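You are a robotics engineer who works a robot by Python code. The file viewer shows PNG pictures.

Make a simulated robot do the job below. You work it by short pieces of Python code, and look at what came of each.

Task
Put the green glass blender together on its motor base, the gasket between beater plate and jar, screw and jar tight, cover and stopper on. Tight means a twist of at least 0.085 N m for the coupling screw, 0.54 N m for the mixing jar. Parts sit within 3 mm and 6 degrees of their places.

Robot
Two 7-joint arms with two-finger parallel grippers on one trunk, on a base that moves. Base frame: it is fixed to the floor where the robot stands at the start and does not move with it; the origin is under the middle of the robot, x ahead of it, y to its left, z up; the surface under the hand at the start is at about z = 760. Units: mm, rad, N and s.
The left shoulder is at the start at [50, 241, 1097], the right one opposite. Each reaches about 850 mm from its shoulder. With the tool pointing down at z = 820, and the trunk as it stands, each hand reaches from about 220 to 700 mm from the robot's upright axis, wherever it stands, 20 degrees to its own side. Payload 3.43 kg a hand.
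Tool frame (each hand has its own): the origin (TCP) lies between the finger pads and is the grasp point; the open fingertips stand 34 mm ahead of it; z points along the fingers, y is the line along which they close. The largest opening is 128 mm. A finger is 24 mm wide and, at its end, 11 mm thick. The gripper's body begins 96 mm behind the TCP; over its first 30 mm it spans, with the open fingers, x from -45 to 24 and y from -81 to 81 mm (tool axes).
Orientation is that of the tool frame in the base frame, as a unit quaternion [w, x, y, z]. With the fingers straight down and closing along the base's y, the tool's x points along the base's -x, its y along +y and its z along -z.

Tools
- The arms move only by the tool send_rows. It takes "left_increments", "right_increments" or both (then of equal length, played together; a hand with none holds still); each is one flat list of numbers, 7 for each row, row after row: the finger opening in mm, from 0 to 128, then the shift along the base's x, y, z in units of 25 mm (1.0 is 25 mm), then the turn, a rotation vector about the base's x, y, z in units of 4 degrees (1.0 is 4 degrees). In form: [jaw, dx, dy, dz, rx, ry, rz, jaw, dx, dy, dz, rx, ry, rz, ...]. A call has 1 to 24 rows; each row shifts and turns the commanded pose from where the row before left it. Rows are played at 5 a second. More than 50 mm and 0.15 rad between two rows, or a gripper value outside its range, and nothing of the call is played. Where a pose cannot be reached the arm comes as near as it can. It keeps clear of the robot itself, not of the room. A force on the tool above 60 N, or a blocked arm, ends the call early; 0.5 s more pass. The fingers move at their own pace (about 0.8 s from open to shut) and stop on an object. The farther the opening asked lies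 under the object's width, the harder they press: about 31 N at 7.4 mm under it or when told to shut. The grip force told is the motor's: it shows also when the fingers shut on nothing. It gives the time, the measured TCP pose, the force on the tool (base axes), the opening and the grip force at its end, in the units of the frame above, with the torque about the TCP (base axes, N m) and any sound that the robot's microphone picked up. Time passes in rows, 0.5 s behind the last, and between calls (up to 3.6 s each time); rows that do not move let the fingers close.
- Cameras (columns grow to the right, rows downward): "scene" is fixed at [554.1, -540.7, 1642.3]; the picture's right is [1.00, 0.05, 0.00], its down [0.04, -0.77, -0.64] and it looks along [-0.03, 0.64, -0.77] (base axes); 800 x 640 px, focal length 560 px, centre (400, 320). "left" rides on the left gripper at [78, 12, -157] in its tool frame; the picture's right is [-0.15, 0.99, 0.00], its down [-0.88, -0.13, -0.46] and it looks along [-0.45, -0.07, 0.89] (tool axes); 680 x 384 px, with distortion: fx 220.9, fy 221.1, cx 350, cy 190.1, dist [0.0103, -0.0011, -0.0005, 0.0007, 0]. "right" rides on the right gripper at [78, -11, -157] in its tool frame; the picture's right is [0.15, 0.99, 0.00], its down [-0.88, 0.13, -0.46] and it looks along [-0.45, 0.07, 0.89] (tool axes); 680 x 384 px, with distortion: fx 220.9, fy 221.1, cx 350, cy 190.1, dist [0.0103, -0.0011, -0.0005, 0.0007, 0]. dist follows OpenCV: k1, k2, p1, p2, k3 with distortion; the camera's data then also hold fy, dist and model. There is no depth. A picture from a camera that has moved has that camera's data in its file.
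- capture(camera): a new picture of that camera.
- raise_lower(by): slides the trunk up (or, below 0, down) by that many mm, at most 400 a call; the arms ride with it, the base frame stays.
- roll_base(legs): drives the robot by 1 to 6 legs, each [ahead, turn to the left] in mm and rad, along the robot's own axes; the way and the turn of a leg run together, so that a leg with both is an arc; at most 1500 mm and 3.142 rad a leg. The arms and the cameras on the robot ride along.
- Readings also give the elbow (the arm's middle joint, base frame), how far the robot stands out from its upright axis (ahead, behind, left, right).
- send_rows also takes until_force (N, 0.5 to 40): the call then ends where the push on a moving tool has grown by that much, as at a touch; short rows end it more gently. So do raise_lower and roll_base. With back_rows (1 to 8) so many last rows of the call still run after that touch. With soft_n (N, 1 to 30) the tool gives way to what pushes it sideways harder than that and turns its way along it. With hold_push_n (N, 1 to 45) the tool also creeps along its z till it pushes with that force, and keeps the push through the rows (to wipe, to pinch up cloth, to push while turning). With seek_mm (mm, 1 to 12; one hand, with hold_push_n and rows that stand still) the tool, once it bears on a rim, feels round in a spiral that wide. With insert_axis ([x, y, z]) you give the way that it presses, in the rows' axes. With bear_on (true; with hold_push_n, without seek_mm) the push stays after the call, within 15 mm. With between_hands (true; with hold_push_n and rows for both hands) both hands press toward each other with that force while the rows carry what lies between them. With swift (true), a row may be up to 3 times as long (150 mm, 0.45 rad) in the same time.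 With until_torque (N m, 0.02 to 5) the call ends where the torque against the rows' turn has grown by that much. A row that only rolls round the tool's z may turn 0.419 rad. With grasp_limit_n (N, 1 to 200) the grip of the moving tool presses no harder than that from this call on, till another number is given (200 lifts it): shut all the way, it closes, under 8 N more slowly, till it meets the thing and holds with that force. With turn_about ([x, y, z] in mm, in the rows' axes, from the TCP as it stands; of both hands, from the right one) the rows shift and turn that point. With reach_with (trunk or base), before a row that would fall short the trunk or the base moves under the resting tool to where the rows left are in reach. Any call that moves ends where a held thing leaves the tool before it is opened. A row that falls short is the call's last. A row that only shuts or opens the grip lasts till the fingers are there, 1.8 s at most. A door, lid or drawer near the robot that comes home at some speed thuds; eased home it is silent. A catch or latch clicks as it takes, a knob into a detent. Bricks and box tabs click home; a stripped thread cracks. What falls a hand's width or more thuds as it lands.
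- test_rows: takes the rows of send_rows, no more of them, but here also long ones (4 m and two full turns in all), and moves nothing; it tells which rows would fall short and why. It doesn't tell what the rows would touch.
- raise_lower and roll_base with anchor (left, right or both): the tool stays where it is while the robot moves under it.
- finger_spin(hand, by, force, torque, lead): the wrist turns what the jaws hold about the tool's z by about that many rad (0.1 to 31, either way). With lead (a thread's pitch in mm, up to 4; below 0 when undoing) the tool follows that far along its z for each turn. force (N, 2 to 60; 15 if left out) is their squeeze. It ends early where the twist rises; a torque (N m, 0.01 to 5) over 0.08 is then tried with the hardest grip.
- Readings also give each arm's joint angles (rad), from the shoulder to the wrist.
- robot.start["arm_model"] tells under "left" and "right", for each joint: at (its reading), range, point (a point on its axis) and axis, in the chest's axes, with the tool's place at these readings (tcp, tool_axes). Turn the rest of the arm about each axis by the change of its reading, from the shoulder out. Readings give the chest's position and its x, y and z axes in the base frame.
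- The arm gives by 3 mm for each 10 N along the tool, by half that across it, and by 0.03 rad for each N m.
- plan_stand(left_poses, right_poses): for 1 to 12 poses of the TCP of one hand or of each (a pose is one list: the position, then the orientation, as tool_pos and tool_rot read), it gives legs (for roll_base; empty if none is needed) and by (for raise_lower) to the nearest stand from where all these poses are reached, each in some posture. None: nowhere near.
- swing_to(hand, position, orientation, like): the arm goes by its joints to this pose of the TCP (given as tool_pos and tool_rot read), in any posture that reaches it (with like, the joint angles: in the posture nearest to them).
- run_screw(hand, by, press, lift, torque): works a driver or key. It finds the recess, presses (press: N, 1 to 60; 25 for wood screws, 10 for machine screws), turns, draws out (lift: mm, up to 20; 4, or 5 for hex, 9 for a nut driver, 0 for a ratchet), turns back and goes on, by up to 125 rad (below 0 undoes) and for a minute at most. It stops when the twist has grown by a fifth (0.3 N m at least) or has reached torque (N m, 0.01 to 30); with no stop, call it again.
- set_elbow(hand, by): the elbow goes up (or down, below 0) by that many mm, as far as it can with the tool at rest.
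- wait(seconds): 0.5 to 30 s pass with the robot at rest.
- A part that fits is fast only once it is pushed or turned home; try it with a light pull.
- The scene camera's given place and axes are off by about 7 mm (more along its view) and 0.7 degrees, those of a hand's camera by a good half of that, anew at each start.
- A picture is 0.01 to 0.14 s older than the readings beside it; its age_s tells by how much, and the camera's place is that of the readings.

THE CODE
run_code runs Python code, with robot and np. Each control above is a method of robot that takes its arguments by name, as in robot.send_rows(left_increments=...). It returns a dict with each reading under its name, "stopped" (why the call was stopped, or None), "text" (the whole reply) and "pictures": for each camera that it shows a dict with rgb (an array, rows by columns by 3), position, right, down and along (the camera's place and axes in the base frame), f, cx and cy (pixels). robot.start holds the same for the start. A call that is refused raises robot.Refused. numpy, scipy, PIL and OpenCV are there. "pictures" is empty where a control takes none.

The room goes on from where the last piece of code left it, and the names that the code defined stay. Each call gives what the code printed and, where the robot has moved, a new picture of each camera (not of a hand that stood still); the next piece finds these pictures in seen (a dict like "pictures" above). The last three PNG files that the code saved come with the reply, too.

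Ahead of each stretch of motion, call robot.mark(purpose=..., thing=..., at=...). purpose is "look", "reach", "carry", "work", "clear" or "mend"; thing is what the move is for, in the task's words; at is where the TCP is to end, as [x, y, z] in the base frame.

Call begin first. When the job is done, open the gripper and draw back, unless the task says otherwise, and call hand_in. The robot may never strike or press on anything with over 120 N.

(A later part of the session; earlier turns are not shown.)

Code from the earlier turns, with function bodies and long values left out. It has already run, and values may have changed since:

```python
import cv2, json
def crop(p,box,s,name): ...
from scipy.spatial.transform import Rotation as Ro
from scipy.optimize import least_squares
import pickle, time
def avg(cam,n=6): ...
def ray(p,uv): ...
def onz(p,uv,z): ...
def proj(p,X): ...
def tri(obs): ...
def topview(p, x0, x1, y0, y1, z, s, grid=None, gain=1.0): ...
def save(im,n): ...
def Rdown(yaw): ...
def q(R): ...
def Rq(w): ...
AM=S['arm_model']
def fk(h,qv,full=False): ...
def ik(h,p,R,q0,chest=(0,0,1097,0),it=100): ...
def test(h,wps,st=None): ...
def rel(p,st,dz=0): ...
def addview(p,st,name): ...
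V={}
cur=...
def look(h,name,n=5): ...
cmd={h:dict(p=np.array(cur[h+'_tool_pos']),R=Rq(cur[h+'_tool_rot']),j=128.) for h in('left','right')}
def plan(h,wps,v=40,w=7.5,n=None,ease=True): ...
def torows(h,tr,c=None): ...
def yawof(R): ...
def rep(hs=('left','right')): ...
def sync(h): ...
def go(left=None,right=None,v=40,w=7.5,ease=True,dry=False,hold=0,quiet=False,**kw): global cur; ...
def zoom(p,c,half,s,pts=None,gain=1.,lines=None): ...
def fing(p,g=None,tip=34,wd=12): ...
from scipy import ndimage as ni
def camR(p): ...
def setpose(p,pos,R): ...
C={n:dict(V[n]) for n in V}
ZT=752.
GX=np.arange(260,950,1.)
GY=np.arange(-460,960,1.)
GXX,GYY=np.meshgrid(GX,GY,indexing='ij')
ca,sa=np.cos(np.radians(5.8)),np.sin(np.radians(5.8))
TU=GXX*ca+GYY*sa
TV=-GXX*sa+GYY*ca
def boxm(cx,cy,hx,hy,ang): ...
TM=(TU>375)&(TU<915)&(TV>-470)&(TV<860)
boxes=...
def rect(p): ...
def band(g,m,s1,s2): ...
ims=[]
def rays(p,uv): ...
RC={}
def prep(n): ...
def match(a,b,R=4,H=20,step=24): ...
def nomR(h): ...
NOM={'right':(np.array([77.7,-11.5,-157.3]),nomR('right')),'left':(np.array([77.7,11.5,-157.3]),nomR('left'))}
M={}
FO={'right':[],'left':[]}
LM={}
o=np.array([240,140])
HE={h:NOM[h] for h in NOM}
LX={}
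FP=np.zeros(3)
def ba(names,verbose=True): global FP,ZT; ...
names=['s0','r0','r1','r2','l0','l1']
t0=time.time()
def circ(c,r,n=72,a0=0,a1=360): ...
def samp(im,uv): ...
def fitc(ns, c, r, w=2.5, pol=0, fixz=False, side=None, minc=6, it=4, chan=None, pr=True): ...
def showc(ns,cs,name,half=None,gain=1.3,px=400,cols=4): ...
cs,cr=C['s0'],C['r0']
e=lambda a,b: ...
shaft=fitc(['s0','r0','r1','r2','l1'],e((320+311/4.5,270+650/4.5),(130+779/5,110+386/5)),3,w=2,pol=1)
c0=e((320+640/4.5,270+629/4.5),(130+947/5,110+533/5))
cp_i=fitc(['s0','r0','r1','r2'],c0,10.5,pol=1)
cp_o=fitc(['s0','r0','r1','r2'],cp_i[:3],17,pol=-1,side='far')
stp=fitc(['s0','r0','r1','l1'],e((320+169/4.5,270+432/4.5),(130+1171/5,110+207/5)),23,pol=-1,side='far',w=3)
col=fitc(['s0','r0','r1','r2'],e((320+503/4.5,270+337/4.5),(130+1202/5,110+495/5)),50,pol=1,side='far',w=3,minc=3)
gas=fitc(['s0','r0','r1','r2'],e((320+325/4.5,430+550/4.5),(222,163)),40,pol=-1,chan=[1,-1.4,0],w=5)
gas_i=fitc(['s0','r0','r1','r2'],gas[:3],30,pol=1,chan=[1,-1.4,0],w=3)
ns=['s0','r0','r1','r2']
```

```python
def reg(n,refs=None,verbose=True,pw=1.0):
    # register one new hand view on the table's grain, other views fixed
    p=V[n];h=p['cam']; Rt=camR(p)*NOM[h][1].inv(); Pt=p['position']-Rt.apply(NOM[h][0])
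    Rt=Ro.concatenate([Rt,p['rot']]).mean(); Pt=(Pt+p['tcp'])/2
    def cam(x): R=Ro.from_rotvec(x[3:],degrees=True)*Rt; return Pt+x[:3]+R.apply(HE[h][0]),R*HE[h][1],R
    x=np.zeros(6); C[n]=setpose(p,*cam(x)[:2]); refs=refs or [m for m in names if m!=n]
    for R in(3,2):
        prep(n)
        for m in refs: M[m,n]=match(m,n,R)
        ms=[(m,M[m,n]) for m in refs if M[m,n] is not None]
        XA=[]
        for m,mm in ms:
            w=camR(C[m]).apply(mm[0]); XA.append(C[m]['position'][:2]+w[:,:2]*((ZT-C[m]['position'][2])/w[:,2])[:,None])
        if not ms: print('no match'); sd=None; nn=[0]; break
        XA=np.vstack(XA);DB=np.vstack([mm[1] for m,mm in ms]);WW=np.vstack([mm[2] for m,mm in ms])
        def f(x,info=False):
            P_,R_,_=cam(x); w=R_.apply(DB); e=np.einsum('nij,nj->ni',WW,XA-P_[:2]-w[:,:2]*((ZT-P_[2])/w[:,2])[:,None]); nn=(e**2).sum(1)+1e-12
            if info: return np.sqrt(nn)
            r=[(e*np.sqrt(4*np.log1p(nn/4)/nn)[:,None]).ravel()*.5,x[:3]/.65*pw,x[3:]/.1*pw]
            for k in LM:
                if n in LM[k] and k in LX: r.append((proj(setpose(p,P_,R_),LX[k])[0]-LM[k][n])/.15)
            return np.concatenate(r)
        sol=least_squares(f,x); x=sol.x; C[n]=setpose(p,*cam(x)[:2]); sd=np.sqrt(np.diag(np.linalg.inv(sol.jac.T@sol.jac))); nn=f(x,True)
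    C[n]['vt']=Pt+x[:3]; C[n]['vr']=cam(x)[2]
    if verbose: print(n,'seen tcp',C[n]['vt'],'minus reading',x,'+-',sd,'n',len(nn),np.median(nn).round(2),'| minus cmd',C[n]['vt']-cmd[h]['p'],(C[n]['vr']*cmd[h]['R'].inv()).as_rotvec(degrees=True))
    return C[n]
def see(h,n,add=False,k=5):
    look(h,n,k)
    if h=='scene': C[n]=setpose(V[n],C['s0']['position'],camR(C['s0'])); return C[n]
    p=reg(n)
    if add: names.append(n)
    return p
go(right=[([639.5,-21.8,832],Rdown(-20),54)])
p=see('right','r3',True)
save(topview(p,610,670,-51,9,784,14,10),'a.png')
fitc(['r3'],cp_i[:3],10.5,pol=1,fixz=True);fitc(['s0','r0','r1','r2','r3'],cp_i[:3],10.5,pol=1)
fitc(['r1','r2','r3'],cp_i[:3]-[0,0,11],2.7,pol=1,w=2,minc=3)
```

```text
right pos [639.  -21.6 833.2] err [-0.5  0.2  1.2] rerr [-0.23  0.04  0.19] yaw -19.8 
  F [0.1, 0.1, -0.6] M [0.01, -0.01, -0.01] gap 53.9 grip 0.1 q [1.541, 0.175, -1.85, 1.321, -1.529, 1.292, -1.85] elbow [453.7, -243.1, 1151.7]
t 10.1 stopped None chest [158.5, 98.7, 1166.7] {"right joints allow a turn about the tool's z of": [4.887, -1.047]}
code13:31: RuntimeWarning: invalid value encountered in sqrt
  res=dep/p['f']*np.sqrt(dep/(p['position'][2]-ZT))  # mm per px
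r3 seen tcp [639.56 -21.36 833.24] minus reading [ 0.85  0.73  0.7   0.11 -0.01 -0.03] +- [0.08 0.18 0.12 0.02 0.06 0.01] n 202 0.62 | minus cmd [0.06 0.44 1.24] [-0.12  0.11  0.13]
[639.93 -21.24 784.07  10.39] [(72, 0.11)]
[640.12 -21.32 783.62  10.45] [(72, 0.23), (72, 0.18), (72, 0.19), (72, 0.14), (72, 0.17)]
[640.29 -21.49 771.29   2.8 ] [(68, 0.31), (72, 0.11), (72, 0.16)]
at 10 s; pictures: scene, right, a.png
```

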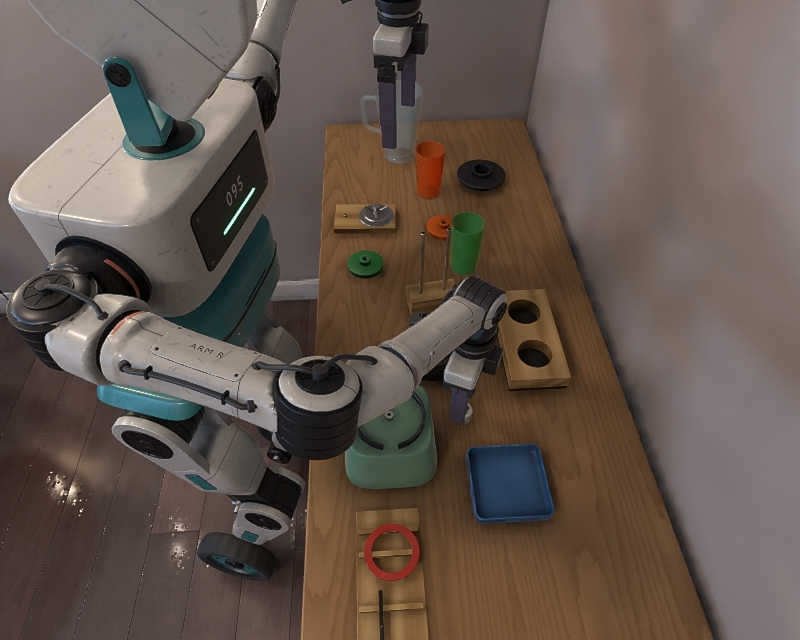

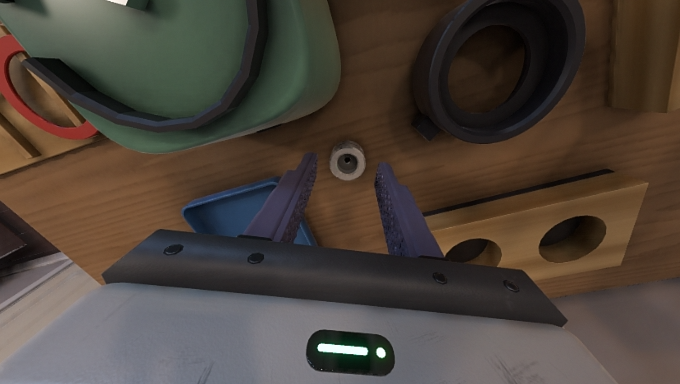

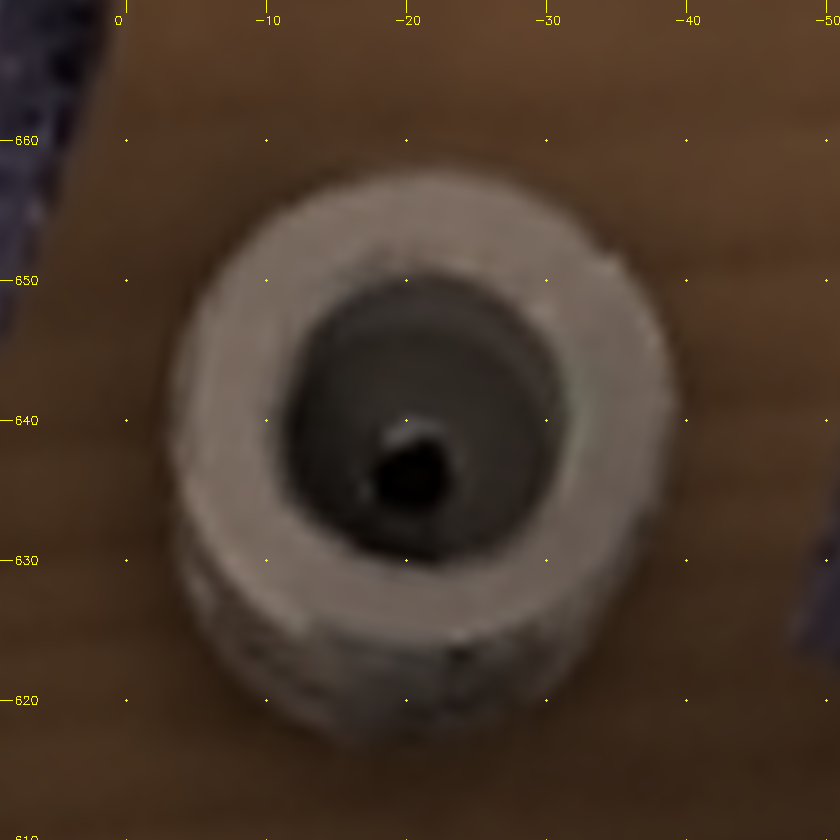

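```python
import warnings; warnings.filterwarnings('ignore')
cmd['right']['p']=cmd['right']['p']+[.2,.4,1.2]; cmd['right']['R']=Ro.from_rotvec([-.06,.15,.15],degrees=True)*cmd['right']['R']
go(right=[([640.1,-21.3,800],Rdown(-20),48)],v=20,quiet=True)
go(right=[(None,None,20)])
p=see('right','r4',True)
c=fitc(['r4'],cp_i[:3]-[0,0,.3],10.5,pol=1,fixz=True); c2=fitc(['r4'],cp_i[:3]-[0,0,.3],17.5,pol=-1,fixz=True,side='far')
print(p['vr'].inv().apply(c[:3]-p['vt']),p['vr'].inv().apply(c2[:3]-p['vt']))
save(zoom(p,(346,168),45,10,gain=1.4),'a.png')
```

```text
right pos [639.2 -21.6 800.1] err [-0.9 -0.3  0.1] rerr [-0.23  0.04  0.19] yaw -19.8 
  F [0.4, -0.6, 0.6] M [-0.01, -0.01, -0.02] gap 35.5 grip 31.5 q [1.482, 0.155, -1.876, 1.274, -1.566, 1.243, -1.864] elbow [453.2, -236.9, 1132.6]
t 11.9 stopped None chest [158.5, 98.7, 1166.7] {'left_mean force': [0.1, -0.31, 0.14], 'right_mean force': [-0.11, -0.37, 0.22], "right joints allow a turn about the tool's z of": [4.887, -1.047]}
r4 seen tcp [640.31 -22.12 799.73] minus reading [ 1.26  0.03  0.11  0.04  0.02 -0.  ] +- [0.08 0.15 0.11 0.03 0.07 0.01] n 220 0.58 | minus cmd [ 0.21 -0.82 -0.27] [-0.15  0.07  0.16]
[639.81 -21.96 783.77  10.4 ] [(72, 0.12)]
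[641.05 -22.41 783.77  16.66] [(41, 0.15)]
[ 0.52  0.02 15.96] [-0.8   0.03 15.96]
at 12 s; pictures: scene, right, a.png
```

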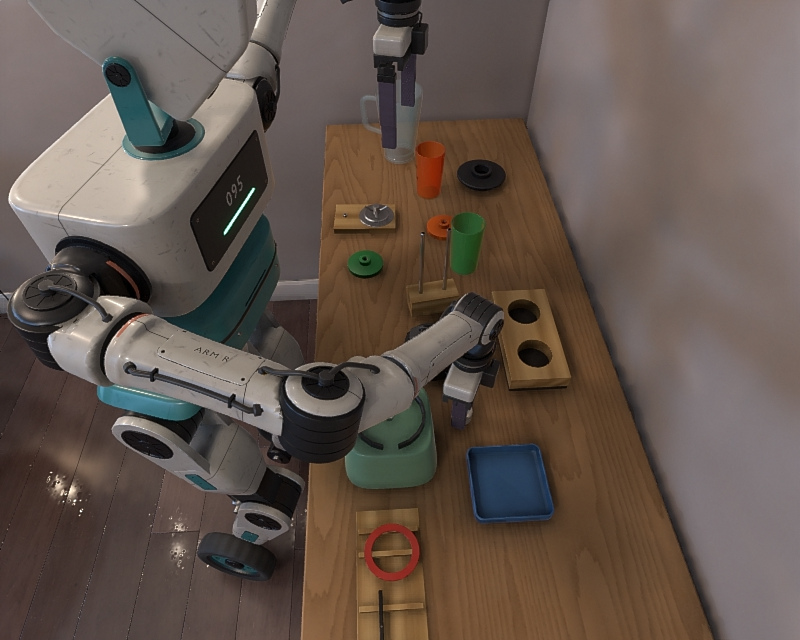

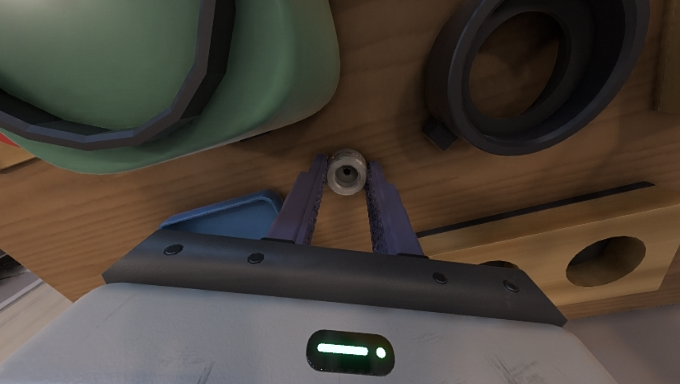

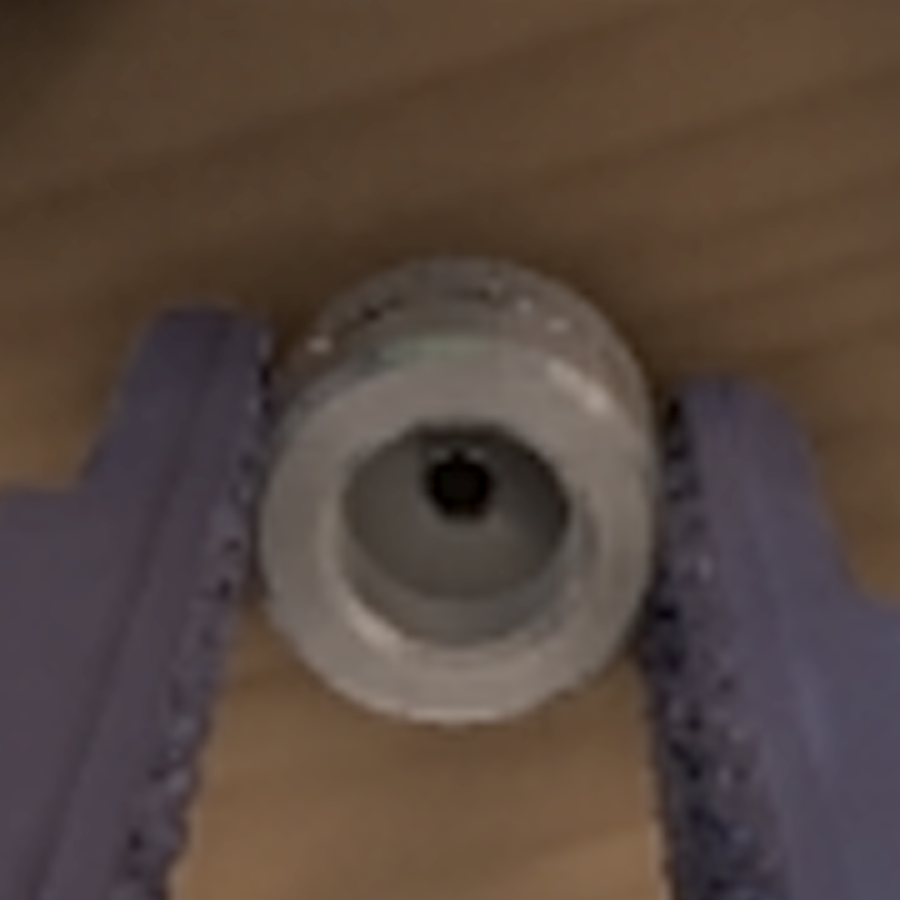

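```python
off=np.array([.5,0,39.3])
def at(P_,R,off): return np.array(P_,float)-R.apply(off)
R1=Rdown(-20)
robot.mark(purpose='carry',thing='coupling',at=[515,-89,908])
W=[([640,-22,900],),([628,-28,940],),([595,-46,958],),([535,-78,955],),([517,-87,942],),(at([shaft[0],shaft[1],883],R1,off),R1)]
if go(right=W,dry=True): go(right=W,v=32)
p=see('right','r5',True)
zc=p['vt'][2]-16
c=fitc(['r5'],[shaft[0],shaft[1],zc],10.5,pol=1,fixz=True); print(p['vr'].inv().apply(c[:3]-p['vt']))
ba(names)
shaft=fitc(['s0','r0','r1','r2','l1'],shaft[:3],3,w=2,pol=1)
c=fitc(['r5'],[shaft[0],shaft[1],zc],10.5,pol=1,fixz=True)
save(np.hstack([topview(C[n],445,585,-159,-19,880,4,20,gain=1.5) for n in['r2','r5','s0']]),'a.png')
```

```text
10 rows: every row is in reach
right pos [513.9 -86.5 922.4] err [-1.39  2.29  0.1 ] rerr [-0.23  0.04  0.19] yaw -19.8 
  F [-0.3, -0.7, -0.1] M [-0.05, 0.0, 0.03] gap 35.5 grip 31.0 q [1.742, 0.593, -1.791, 2.007, -1.494, 1.401, -1.602] elbow [387.3, -357.5, 1207.0]
t 14.7 stopped None chest [157.5, 98.0, 1166.3] {"right joints allow a turn about the tool's z of": [4.538, -1.396]}
r5 seen tcp [515.39 -87.33 922.7 ] minus reading [ 0.69  0.15  0.7   0.09  0.01 -0.05] +- [0.06 0.08 0.05 0.01 0.02 0.  ] n 642 0.7 | minus cmd [0.1  1.45 0.4 ] [-0.1   0.08  0.13]
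[514.88 -87.16 906.7   10.42] [(72, 0.12)]
[ 0.52  0.03 16.  ]
ZT 760.49 +-1.50 FP [-0.5   1.18 -0.32] n 3789 med 0.67
right [-1.18  3.74  0.67  0.08 -0.17  0.08] +- [0.6  0.3  1.43 0.06 0.06 0.08]
   r0 [ 0.97 -0.13  0.34 -0.06  0.03 -0.01] [-0.11 -1.   -0.51  0.01  0.01  0.05]
   r1 [ 0.83 -0.63  0.43  0.1   0.05  0.1 ] [ 0.3   0.09  0.73 -0.    0.09 -0.03]
   r2 [-0.02  0.28  0.22  0.01 -0.04  0.03] [ 0.43  0.92  0.14  0.04 -0.05  0.11]
   r3 [-0.65 -1.03 -1.17 -0.07  0.09  0.  ] [-0.07 -0.04  0.15 -0.08 -0.08  0.05]
   r4 [-0.93 -0.37 -0.38  0.03 -0.01 -0.03] [-0.62  0.73  0.57 -0.04 -0.04  0.02]
   r5 [ 0.64 -1.04 -0.86 -0.02  0.04  0.04] [-0.97  0.93 -0.06 -0.09 -0.03  0.05]
left [-3.6   2.72  3.82  0.06 -0.08 -0.41] +- [0.67 0.47 1.42 0.1  0.1  0.11]
   l0 [-0.13  0.55 -0.08  0.1  -0.06 -0.05] [ 0.09  0.74 -0.04 -0.02  0.01 -0.09]
   l1 [-0.01  0.25  0.19 -0.01  0.06 -0.04] [ 0.21 -0.21  0.49  0.11 -0.03  0.  ]
[514.25 -88.7  874.63   2.69] [(72, 0.06), (72, 0.1), (72, 0.11), (72, 0.25), (72, 0.19)]
[514.28 -87.23 906.7   10.42] [(72, 0.13)]
at 15 s; pictures: scene, right, a.png
```

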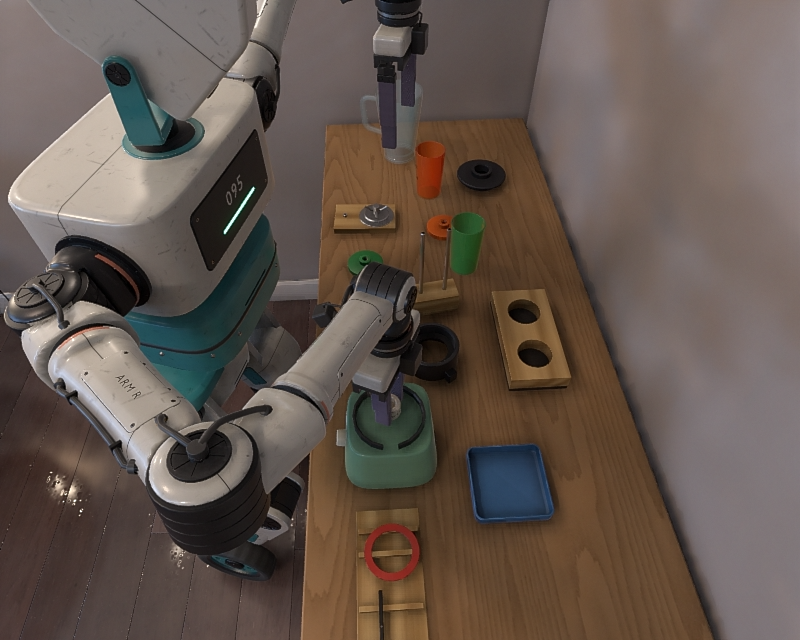

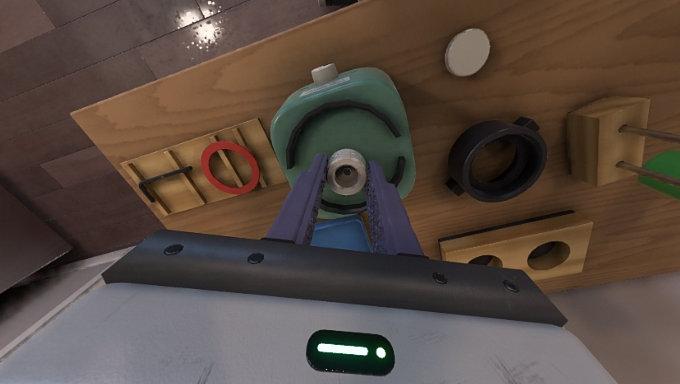

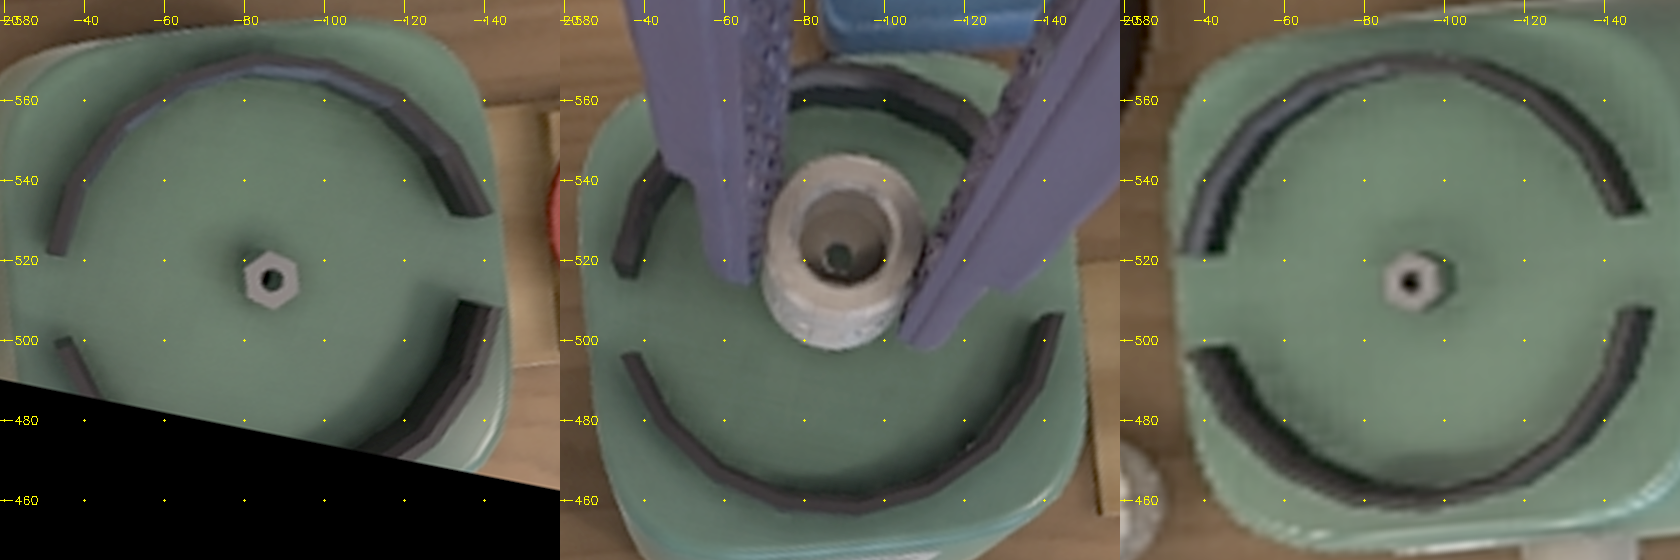

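```python
def step(h,d,yaw=0,j=None,**kw):
    return go(**{h:[(cmd[h]['p']+np.array(d,float),Ro.from_euler('z',yaw,degrees=True)*cmd[h]['R'],j)]},**kw)
for n in names: prep(n)
P0=cmd['right']['p'].copy()
go(right=[(P0+[0,-1.45,-4],),(P0+[0,-1.45,-17],)],v=2,ease=False,until_force=3)
def cpl(n):
    p=see('right',n); X=p['vt']+p['vr'].apply([.5,0,16]); c=fitc([n],X,10.5,pol=1,fixz=True,pr=False); b=c[:3]+p['vr'].apply([0,0,23.3])
    print('in tool',p['vr'].inv().apply(c[:3]-p['vt']),'bottom - shaft',b-shaft[:3]); return b-shaft[:3]
d=cpl('r6')
```

```text
right pos [514.4 -90.  913.3] err [-0.89  0.24  8.  ] rerr [-0.23  0.04  0.19] yaw -19.8 
  F [-0.2, 0.0, 0.7] M [0.02, 0.0, 0.03] gap 35.5 grip 30.9 q [1.724, 0.6, -1.803, 2.011, -1.517, 1.389, -1.606] elbow [387.9, -357.4, 1204.7]
t 16.4 stopped stopped in row 6 (right hand): the force on the tool changed by as much as was asked; the commanded pose now lies on the row's line, as far along as the tool got chest [157.4, 98.0, 1166.3] {"right joints allow a turn about the tool's z of": [4.538, -1.396], 'stopped in row 6 (right hand)': "the force on the tool changed by as much as was asked; the commanded pose now lies on the row's line, as far along as the tool got"}
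r6 seen tcp [514.35 -90.41 913.49] minus reading [-0.14 -0.1   0.01  0.1   0.04 -0.02] +- [0.04 0.07 0.04 0.01 0.01 0.  ] n 741 0.61 | minus cmd [-0.95 -0.17  8.19] [-0.14  0.07  0.17]
in tool [ 0.53  0.05 16.  ] bottom - shaft [-0.44 -1.58 -0.45]
at 16 s; pictures: scene, right
```

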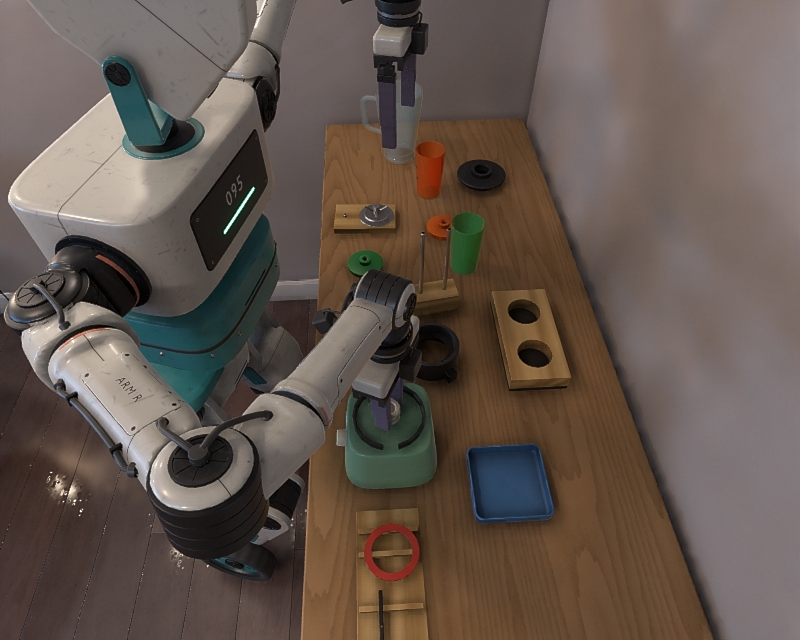

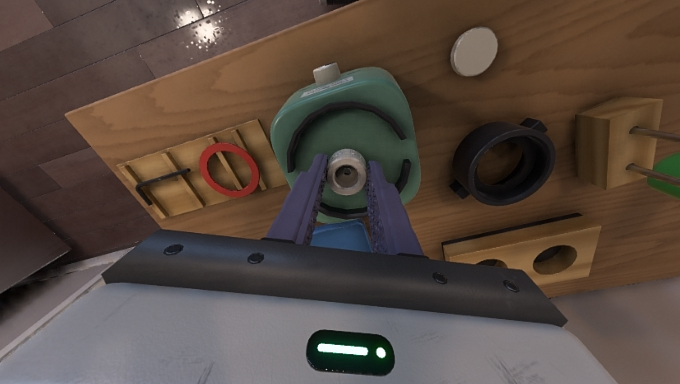

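```python
cmd['right']['p'][2]=913.4
step('right',[.4,1.5,.2],hold=1)
d=cpl('r7')
```

```text
right pos [515.1 -88.2 913.8] err [-0.59  0.54  0.2 ] rerr [-0.34  0.06  0.19] yaw -19.8 
  F [0.7, -1.3, 0.1] M [0.01, 0.01, -0.01] gap 35.5 grip 31.5 q [1.724, 0.592, -1.803, 2.005, -1.517, 1.391, -1.602] elbow [387.5, -355.4, 1203.0]
t 16.9 stopped None chest [157.5, 98.1, 1166.3] {"right joints allow a turn about the tool's z of": [4.538, -1.396]}
r7 seen tcp [515.16 -88.39 913.32] minus reading [-0.12 -0.05 -0.22  0.05  0.04 -0.05] +- [0.04 0.07 0.04 0.01 0.01 0.  ] n 733 0.65 | minus cmd [-0.53  0.35 -0.28] [-0.2   0.1   0.17]
in tool [ 0.53  0.04 16.  ] bottom - shaft [ 0.36  0.38 -0.61]
at 17 s; pictures: scene
```

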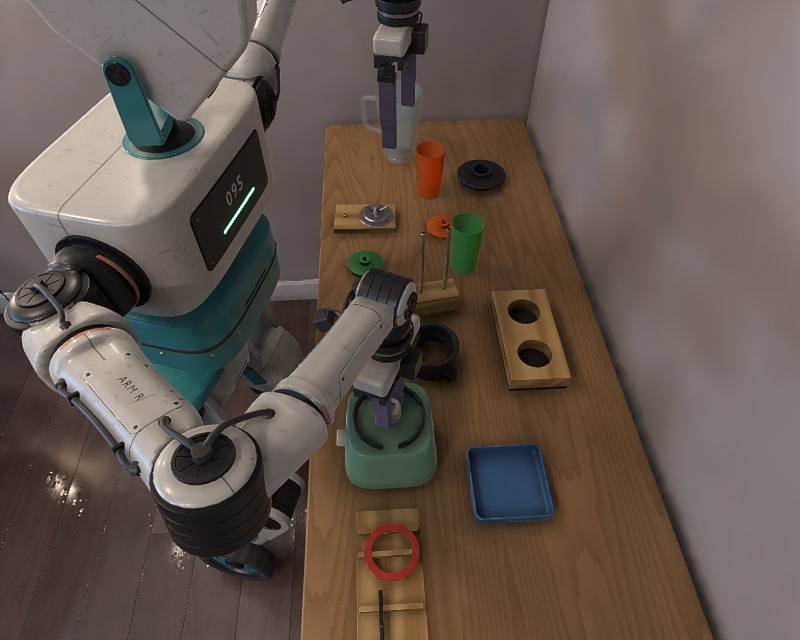

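```python
robot.mark(purpose='work',thing='coupling',at=[515,-89,907])
A=cmd['right']['p']+cmd['right']['R'].apply(off)+[-.3,-.3,0]
W=[(at(A,Rdown(y),off),Rdown(y)) for y in np.linspace(-22,-52,16)]
go(right=W,w=2.01,ease=False,hold_push_n=5,until_torque=0.12)
d=cpl('r8')
```

```text
right pos [514.7 -89.3 904.6] err [-0.53 -0.04 -9.  ] rerr [-0.21  0.1  11.87] yaw -40.1 
  F [-0.3, -0.2, 1.2] M [-0.03, 0.04, 0.07] gap 35.5 grip 30.9 q [1.705, 0.593, -1.81, 2.005, -1.538, 1.381, -1.244] elbow [391.8, -354.8, 1199.7]
t 19.8 stopped stopped in row 11 (right hand): the torque grew by the amount asked; the commanded pose is now the measured one chest [157.4, 98.0, 1166.2] {"right joints allow a turn about the tool's z of": [4.189, -1.745], 'stopped in row 11 (right hand)': 'the torque grew by the amount asked; the commanded pose is now the measured one'}
r8 seen tcp [514.54 -88.79 904.61] minus reading [-0.41  0.31  0.    0.    0.05 -0.05] +- [0.08 0.12 0.07 0.02 0.03 0.01] n 439 0.77 | minus cmd [-0.69  0.47 -8.99] [-0.16  0.15 11.8 ]
in tool [ 0.52  0.06 16.  ] bottom - shaft [-0.15  0.16 -9.32]
at 20 s; pictures: scene, right
```

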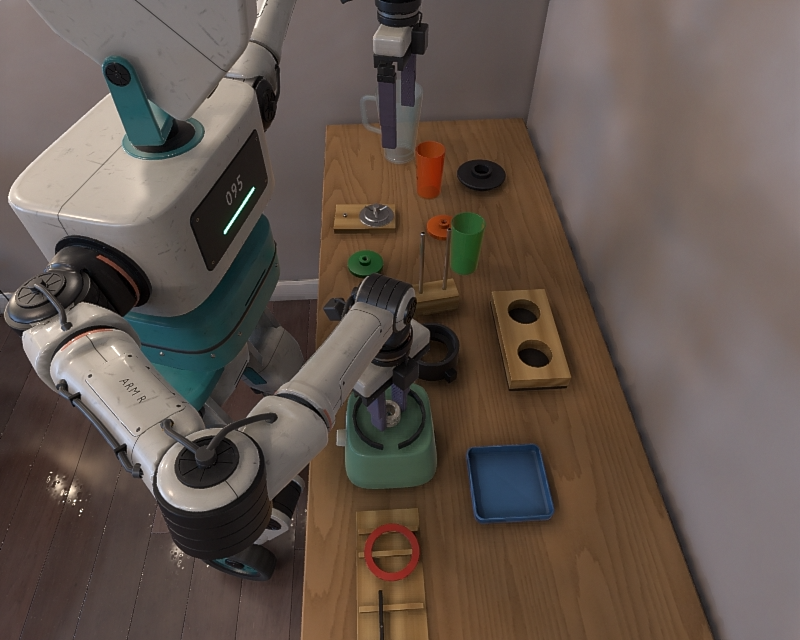

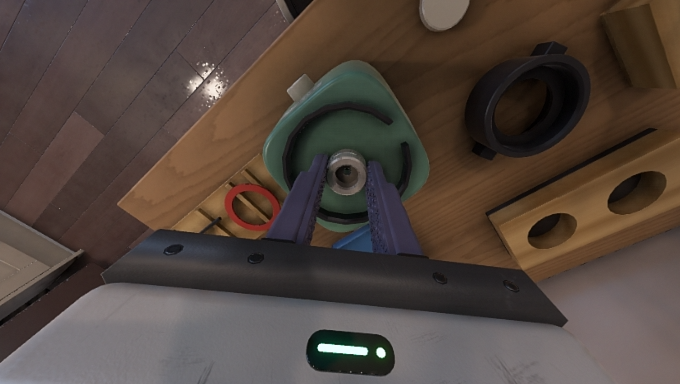

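```python
names.append('r8')
cmd['right']['p']=C['r8']['vt'].copy(); cmd['right']['R']=Rq(cur['right_tool_rot'])
step('right',[0,0,0],yaw=.6,hold=2,hold_push_n=10)
d=cpl('r9')
```

```text
right pos [514.7 -89.3 904.6] err [ 0.16 -0.51 -0.01] rerr [ 0.    0.   -0.09] yaw -39.6 
  F [-1.8, -2.1, 11.4] M [-0.04, 0.12, 0.01] gap 35.5 grip 30.7 q [1.702, 0.593, -1.81, 2.004, -1.539, 1.381, -1.255] elbow [391.8, -354.8, 1199.7]
t 20.5 stopped None chest [156.7, 98.6, 1167.1] {'left_mean force': [0.33, -0.01, 0.03], 'right_mean force': [-1.79, -1.68, 11.28], "right joints allow a turn about the tool's z of": [4.189, -1.745]}
r9 seen tcp [514.48 -88.89 904.5 ] minus reading [-0.66  0.74  0.52  0.02  0.   -0.03] +- [0.06 0.09 0.05 0.02 0.02 0.01] n 536 0.71 | minus cmd [-0.06 -0.1  -0.11] [ 0.04 -0.01 -0.16]
in tool [ 0.53  0.13 16.  ] bottom - shaft [-0.15  0.13 -9.43]
at 21 s; pictures: scene
```

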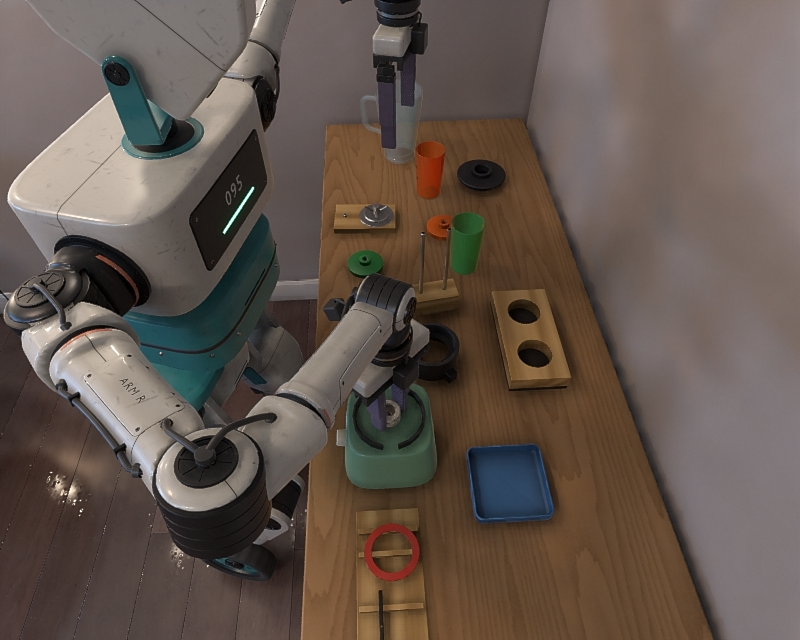

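```python
save(np.vstack([np.hstack([topview(C[n],495,575,-440,-300,z,5,10,gain=1.3) for z in(772,777)]) for n in['r2','r5','r1']]),'a.png')
scr=tri([(C['s0'],(320+125/5,60+775/5)),(C['r0'],(400+797/5,110+196/5)),(C['l0'],(340+408/4,110+144/4))]); print(scr)
save(np.hstack([topview(C[n],345,505,450,545,780,4.5,20,gain=1.3) for n in['s0','r0','r1','l1']]),'b.png')
```

```text
(array([376.96, 506.96, 779.76]), [array([0. , 0.1]), array([ 0.2, -0. ]), array([-0. ,  0.1])])
at 21 s; pictures: a.png, b.png
```

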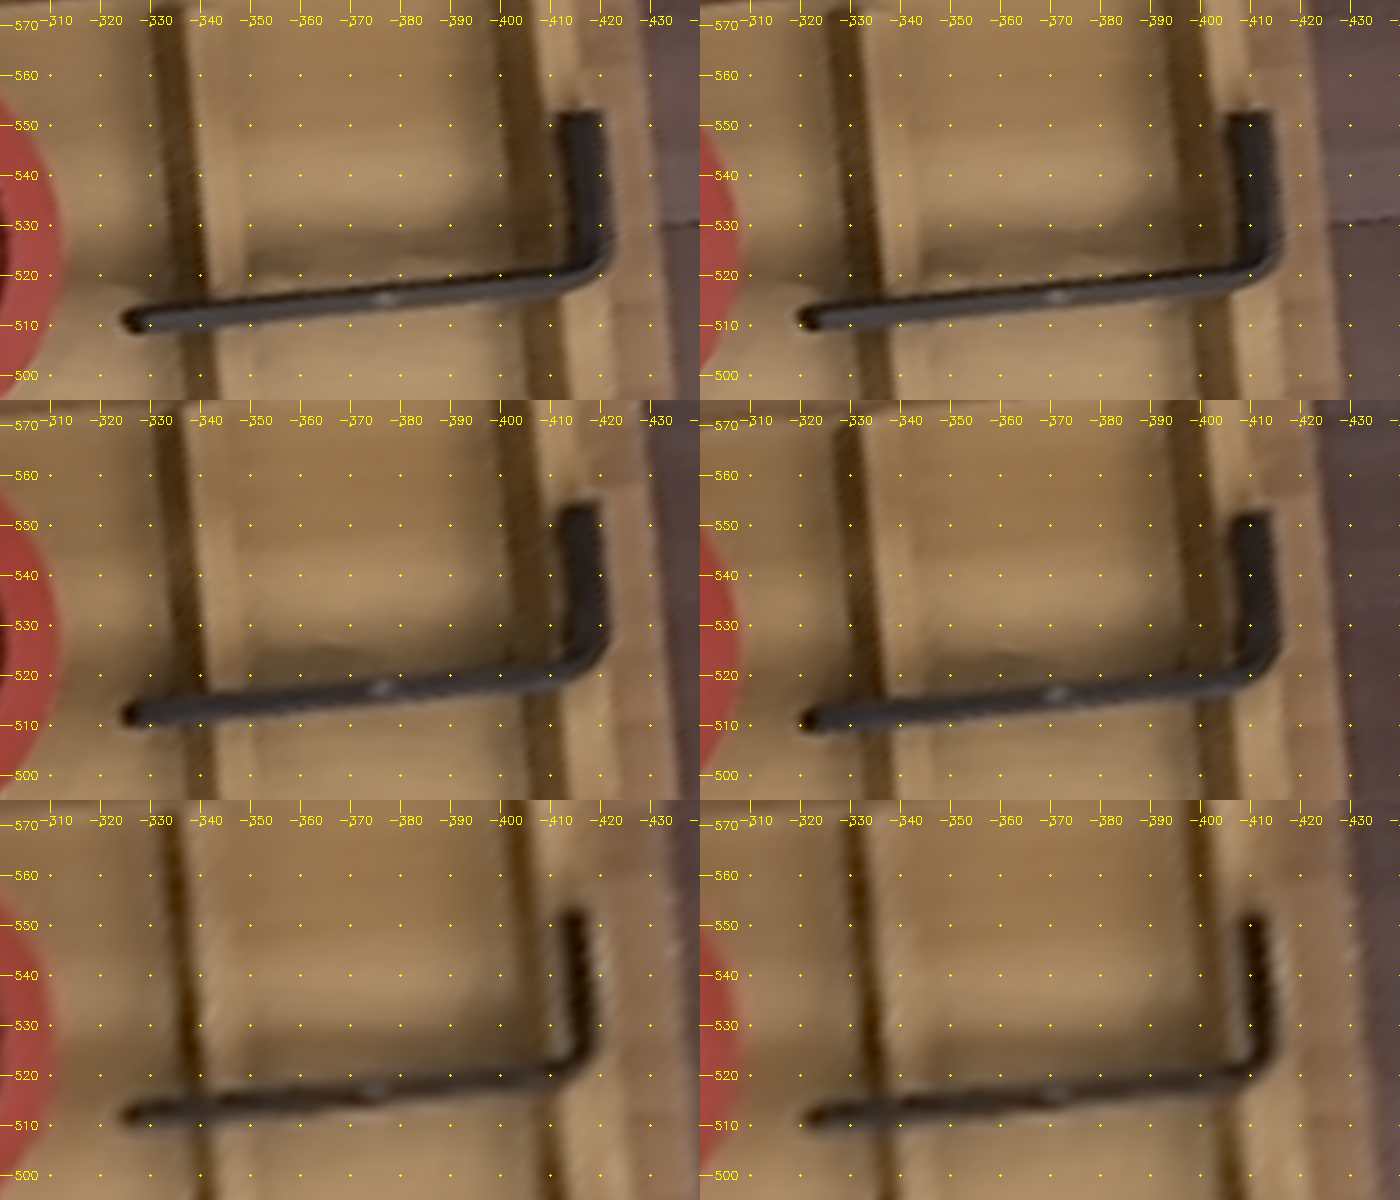

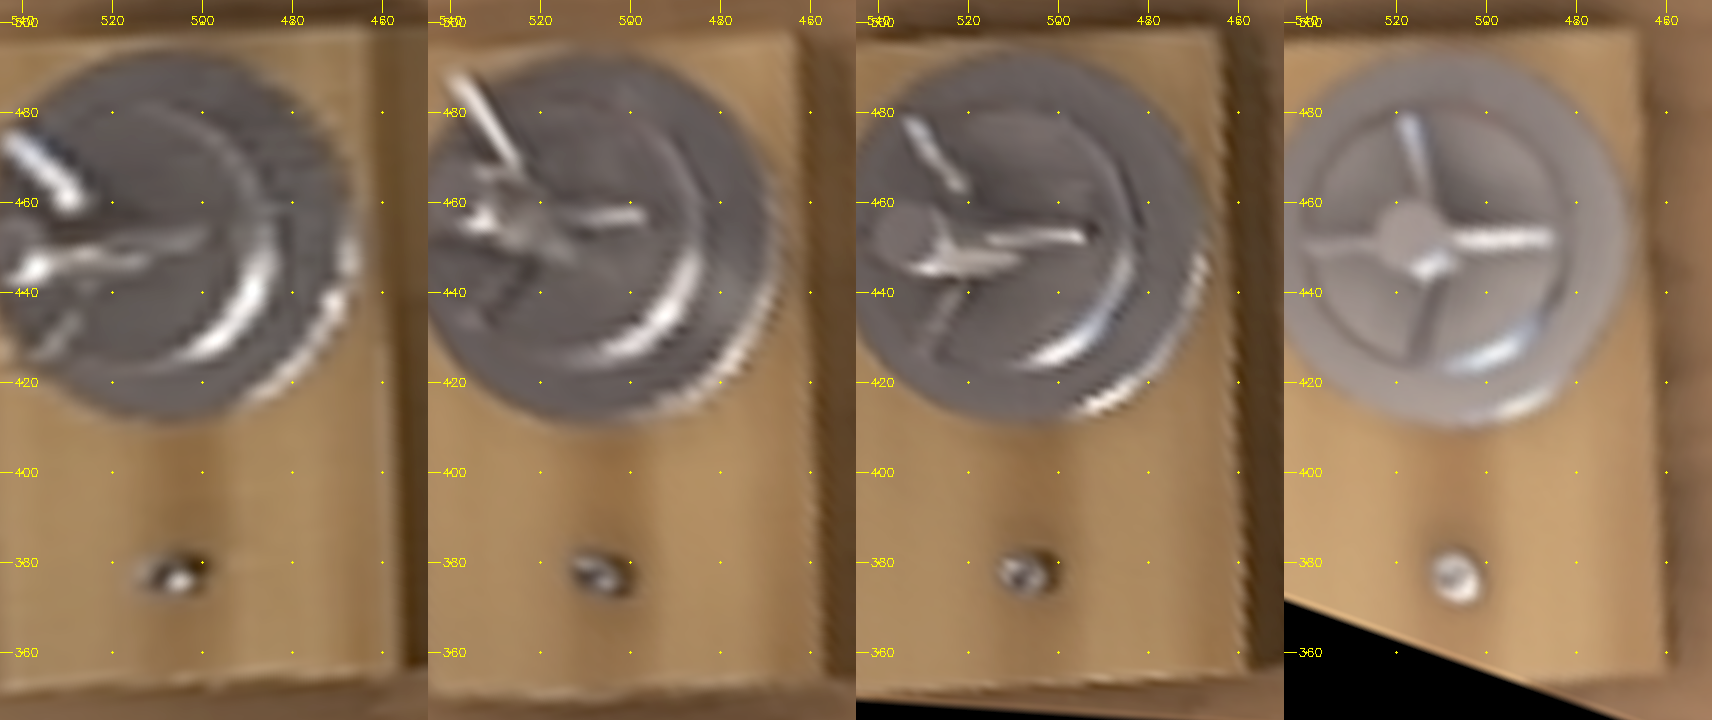

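```python
robot.mark(purpose='clear',thing='coupling',at=[500,-290,950])
step('right',[0,0,0],j=50,quiet=True); print(cur['right_tool_pos'],cur['right_finger_gap'],cur['right_contact_force'])
P0=cmd['right']['p']
go(right=[(P0+[0,0,35],),(P0+[-2,-25,52],),([500,-290,950],Rdown(-40),40)],v=32)
p=see('right','r10',True)
cpl_top=fitc(['r10'],[514.2,-88.6,888.5],10.5,pol=1,fixz=True)
def chest(): a=np.array(cur['chest axes'][0]); return (*cur['chest position'],np.arctan2(a[1],a[0]))
def postures(h,P_,R,n=60):
    rg=np.array(AM[h]['range']); out=[]; ch=chest(); rs=np.random.RandomState(0)
    for i in range(n):
        qq,e=ik(h,P_,R,rs.uniform(rg[:,0],rg[:,1]),ch)
        if e<1e-3: out.append(np.r_[qq,Ro.from_euler('z',ch[3]).apply(fk(h,qq,True)[2][3])+ch[:3]])
    out=np.array(out); return out[np.argsort(out[:,7])] if len(out) else out
print(postures('left',[377,507,812],Rdown(180),120)); print(postures('left',[514,-89,930],Rdown(200)))
```

```text
0.46  130.27  608.73 1186.42]
 [   1.1     2.17   -1.87    2.43    1.18   -0.93   -2.59  167.4   615.36 1234.31]
 [   1.05    2.16   -1.84    2.43    1.18   -0.9    -2.57  173.72  615.57 1241.07]
 [   1.03    2.16   -1.83    2.43   -1.96    0.89    0.58  175.56  615.59 1242.98]
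 [   0.95    2.15   -1.78    2.43   -1.96    0.85    0.6   185.46  615.43 1252.79]
 [   0.69    2.13   -1.62    2.43    1.17   -0.71   -2.46  217.26  612.05 1280.02]
 [   0.59    2.13   -1.56    2.43    1.16   -0.66   -2.43  230.37  609.57 1289.59]
 [   0.29    2.14   -1.37    2.43    1.11   -0.51   -2.3   271.31  598.38 1314.2 ]
 [   0.27    2.15   -1.36    2.43   -2.04    0.5     0.85  273.89  597.51 1315.51]
 [   0.27    2.15   -1.36    2.43    1.1    -0.5    -2.29  273.9   597.5  1315.51]
 [   2.95    0.9     2.04    2.43    0.75   -0.26   -1.82  348.46  564.83 1341.63]
 [  -0.22    2.25   -1.09    2.43    0.71   -0.25   -1.77  352.74  562.52 1342.47]
 [  -0.28    2.27   -1.06    2.43    0.58   -0.22   -1.62  363.76  556.33 1344.26]
 [  -0.28    2.27   -1.06    2.43    0.56   -0.22   -1.59  365.33  555.42 1344.48]
 [  -0.32    2.29   -1.04    2.43    0.45   -0.2    -1.47  372.83  551.   1345.37]
 [  -0.33    2.29   -1.04    2.43   -2.72    0.2     1.7   374.04  550.26 1345.49]
 [  -0.37    2.31   -1.02    2.43   -2.84    0.19    1.83  381.31  545.8  1346.09]
 [  -0.37    2.31   -1.02    2.43   -2.84    0.19    1.83  381.31  545.8  1346.09]
 [  -0.37    2.31   -1.02    2.43   -2.84    0.19    1.83  381.31  545.8  1346.09]
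 [   2.78    0.84    2.12    2.43   -2.84    0.19    1.83  381.31  545.79 1346.09]
 [   2.72    0.81    2.14    2.43    0.07   -0.18   -1.06  392.85  538.4  1346.57]
 [  -0.46    2.35   -0.99    2.43   -0.09   -0.18   -0.88  400.75  533.12 1346.55]
 [   2.65    0.78    2.17    2.43   -0.23   -0.19   -0.73  407.42  528.49 1346.32]
 [  -0.5     2.36   -0.97    2.43   -0.25   -0.19   -0.71  408.55  527.7  1346.25]
 [   2.63    0.77    2.17    2.43    2.84    0.19    2.48  411.03  525.94 1346.1 ]
 [   2.63    0.77    2.17    2.43    2.84    0.19    2.48  411.03  525.94 1346.1 ]
 [   2.63    0.77    2.17    2.43    2.84    0.19    2.48  411.03  525.94 1346.1 ]
 [  -0.51    2.37   -0.97    2.43    2.84    0.19    2.48  411.03  525.94 1346.1 ]
 [  -0.51    2.37   -0.97    2.43    2.84    0.19    2.48  411.03  525.94 1346.1 ]
 [  -0.51    2.37   -0.97    2.43    2.84    0.19    2.48  411.03  525.94 1346.1 ]
 [  -0.51    2.37   -0.97    2.43    2.84    0.19    2.48  411.03  525.94 1346.1 ]
 [   2.6     0.76    2.18    2.43    2.73    0.2     2.61  417.16  521.5  1345.59]
 [  -0.54    2.39   -0.96    2.43   -0.44   -0.2    -0.5   418.75  520.34 1345.42]
 [   2.59    0.75    2.19    2.43   -0.47   -0.21   -0.47  420.76  518.84 1345.19]
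 [   2.58    0.74    2.19    2.43    2.63    0.21    2.71  422.85  517.27 1344.94]
 [   2.5     0.7     2.21    2.43    2.4     0.26    2.97  439.84  503.98 1341.97]
 [   2.5     0.7     2.21    2.43    2.4     0.26    2.98  440.34  503.56 1341.86]
 [   2.5     0.7     2.21    2.43    2.4     0.26    2.98  440.34  503.56 1341.86]
 [   2.5     0.7     2.21    2.43    2.4     0.26    2.98  440.34  503.56 1341.86]
 [   2.5     0.7     2.21    2.43    2.4     0.26    2.98  440.34  503.56 1341.86]
 [   2.5     0.7     2.21    2.43    2.4     0.26    2.98  440.34  503.56 1341.86]
 [   2.5     0.7     2.21    2.43    2.4     0.26    2.98  440.35  503.56 1341.86]
 [   2.5     0.7     2.21    2.43    2.4     0.26    2.98  440.35  503.56 1341.86]
 [   0.74   -0.23    1.65    2.43   -0.8    -1.99    1.27  446.21  235.36  939.4 ]
 [   0.74   -0.23    1.65    2.43   -0.8    -1.99    1.27  446.21  235.36  939.4 ]
 [   0.74   -0.23    1.65    2.43   -0.8    -1.99    1.27  446.21  235.36  939.4 ]
 [   0.74   -0.23    1.65    2.43   -0.8    -1.99    1.27  446.21  235.36  939.4 ]
 [   0.74   -0.23    1.65    2.43   -0.8    -1.99    1.27  446.21  235.36  939.4 ]
 [   0.74   -0.23    1.65    2.43   -0.8    -1.99    1.27  446.21  235.36  939.4 ]
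 [   0.74   -0.23    1.65    2.43   -0.8    -1.99    1.27  446.21  235.36  939.4 ]
 [   0.74   -0.23    1.65    2.43   -0.8    -1.99    1.27  446.21  235.36  939.4 ]
 [   0.74   -0.23    1.65    2.43   -0.8    -1.99    1.27  446.21  235.36  939.4 ]
 [   0.74   -0.23    1.65    2.43    2.34    1.99   -1.87  446.27  235.36  939.45]
 [   0.74   -0.23    1.65    2.43    2.34    1.99   -1.87  446.27  235.36  939.46]
 [   0.74   -0.23    1.65    2.43    2.34    1.99   -1.87  446.28  235.36  939.46]
 [   0.74   -0.23    1.65    2.43    2.34    1.99   -1.87  446.28  235.36  939.46]
 [   0.74   -0.23    1.65    2.43    2.34    1.99   -1.87  446.28  235.36  939.46]
 [   0.74   -0.23    1.65    2.43    2.34    1.99   -1.87  446.28  235.36  939.46]
 [   0.74   -0.23    1.65    2.43    2.34    1.99   -1.87  446.28  235.36  939.46]
 [   0.74   -0.23    1.65    2.43    2.34    1.99   -1.87  446.28  235.36  939.46]
 [   0.75   -0.22    1.66    2.43    2.33    1.98   -1.88  449.35  235.09  942.18]
 [   0.77   -0.22    1.67    2.43   -0.82   -1.96    1.24  453.79  234.76  946.21]
 [  -0.7     2.48   -0.91    2.43   -0.87   -0.3    -0.    453.95  492.1  1338.23]
 [   0.79   -0.22    1.69    2.43   -0.83   -1.95    1.23  457.94  234.54  950.09]
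 [  -0.79    2.53   -0.9     2.43    2.14    0.38   -2.98  473.05  474.6  1331.03]
 [  -0.79    2.53   -0.9     2.43    2.14    0.38   -2.98  473.05  474.6  1331.03]
 [  -0.81    2.55   -0.9     2.43    2.12    0.39   -2.95  476.94  470.82 1329.2 ]
 [  -0.81    2.55   -0.9     2.43   -1.02   -0.39    0.19  476.94  470.82 1329.2 ]
 [  -0.81    2.55   -0.9     2.43   -1.02   -0.39    0.19  476.94  470.82 1329.2 ]
 [   0.88   -0.21    1.74    2.43   -0.89   -1.88    1.17  476.94  234.57  969.48]
 [   0.99   -0.19    1.81    2.43   -0.94   -1.79    1.1   497.44  236.92  993.93]
 [   1.2    -0.12    1.93    2.43    2.11    1.6    -2.17  532.53  249.75 1049.16]
 [   1.9     0.29    2.22    2.43   -1.18   -0.85    0.58  551.05  370.11 1251.35]
 [   1.36   -0.05    2.02    2.43   -1.09   -1.45    0.88  551.65  266.8  1094.59]
 [   1.38   -0.04    2.03    2.43   -1.09   -1.43    0.87  553.24  268.96 1099.53]
 [   1.88    0.27    2.22    2.43   -1.18   -0.88    0.6   553.31  364.98 1245.79]
 [   1.5     0.02    2.08    2.43   -1.12   -1.31    0.81  561.79  286.22 1134.5 ]
 [   1.73    0.17    2.18    2.43   -1.17   -1.05    0.68  563.64  331.39 1205.18]
 [   1.71    0.15    2.17    2.43    1.98    1.07   -2.45  564.4   326.84 1198.99]
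 [   1.57    0.06    2.11    2.43    2.      1.23   -2.37  564.65  298.46 1156.02]]
[[   2.25   -0.38   -2.31    1.42   -0.55    0.92    1.72  453.53  153.05 1333.77]
 [   1.15   -0.21   -1.13    1.42    1.04   -1.99   -1.17  510.83  189.86 1053.66]
 [   1.15   -0.21   -1.13    1.42    1.04   -1.99   -1.17  510.93  189.92 1053.81]
 [   1.15   -0.21   -1.13    1.42    1.04   -1.99   -1.17  510.93  189.92 1053.81]
 [   1.15   -0.21   -1.13    1.42    1.04   -1.99   -1.17  510.93  189.92 1053.81]
 [   1.15   -0.21   -1.13    1.42    1.04   -1.99   -1.17  510.93  189.92 1053.81]
 [   1.15   -0.21   -1.13    1.42   -2.1     1.99    1.97  510.96  189.93 1053.86]
 [   1.15   -0.21   -1.13    1.42   -2.1     1.99    1.97  510.96  189.93 1053.86]
 [   1.2    -0.19   -1.18    1.42    1.11   -1.94   -1.14  518.43  194.56 1066.17]
 [   1.26   -0.17   -1.24    1.42    1.19   -1.88   -1.12  525.78  199.1  1080.84]
 [   1.26   -0.17   -1.24    1.42   -1.95    1.88    2.03  525.81  199.11 1080.9 ]
 [   1.26   -0.16   -1.24    1.42   -1.94    1.88    2.03  526.19  199.35 1081.75]
 [   1.87   -0.16   -1.9     1.42   -1.21    1.26    2.03  527.05  199.27 1250.36]
 [   1.35   -0.14   -1.34    1.42   -1.83    1.79    2.06  534.8   204.64 1104.9 ]
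 [   1.7    -0.12   -1.71    1.42    1.72   -1.43   -1.07  540.8   208.04 1204.05]
 [   1.51   -0.12   -1.51    1.42   -1.65    1.63    2.08  543.22  209.75 1148.87]
 [   1.57   -0.11   -1.57    1.42    1.57   -1.57   -1.06  543.98  210.15 1166.73]]
at 24 s; pictures: scene, right
```

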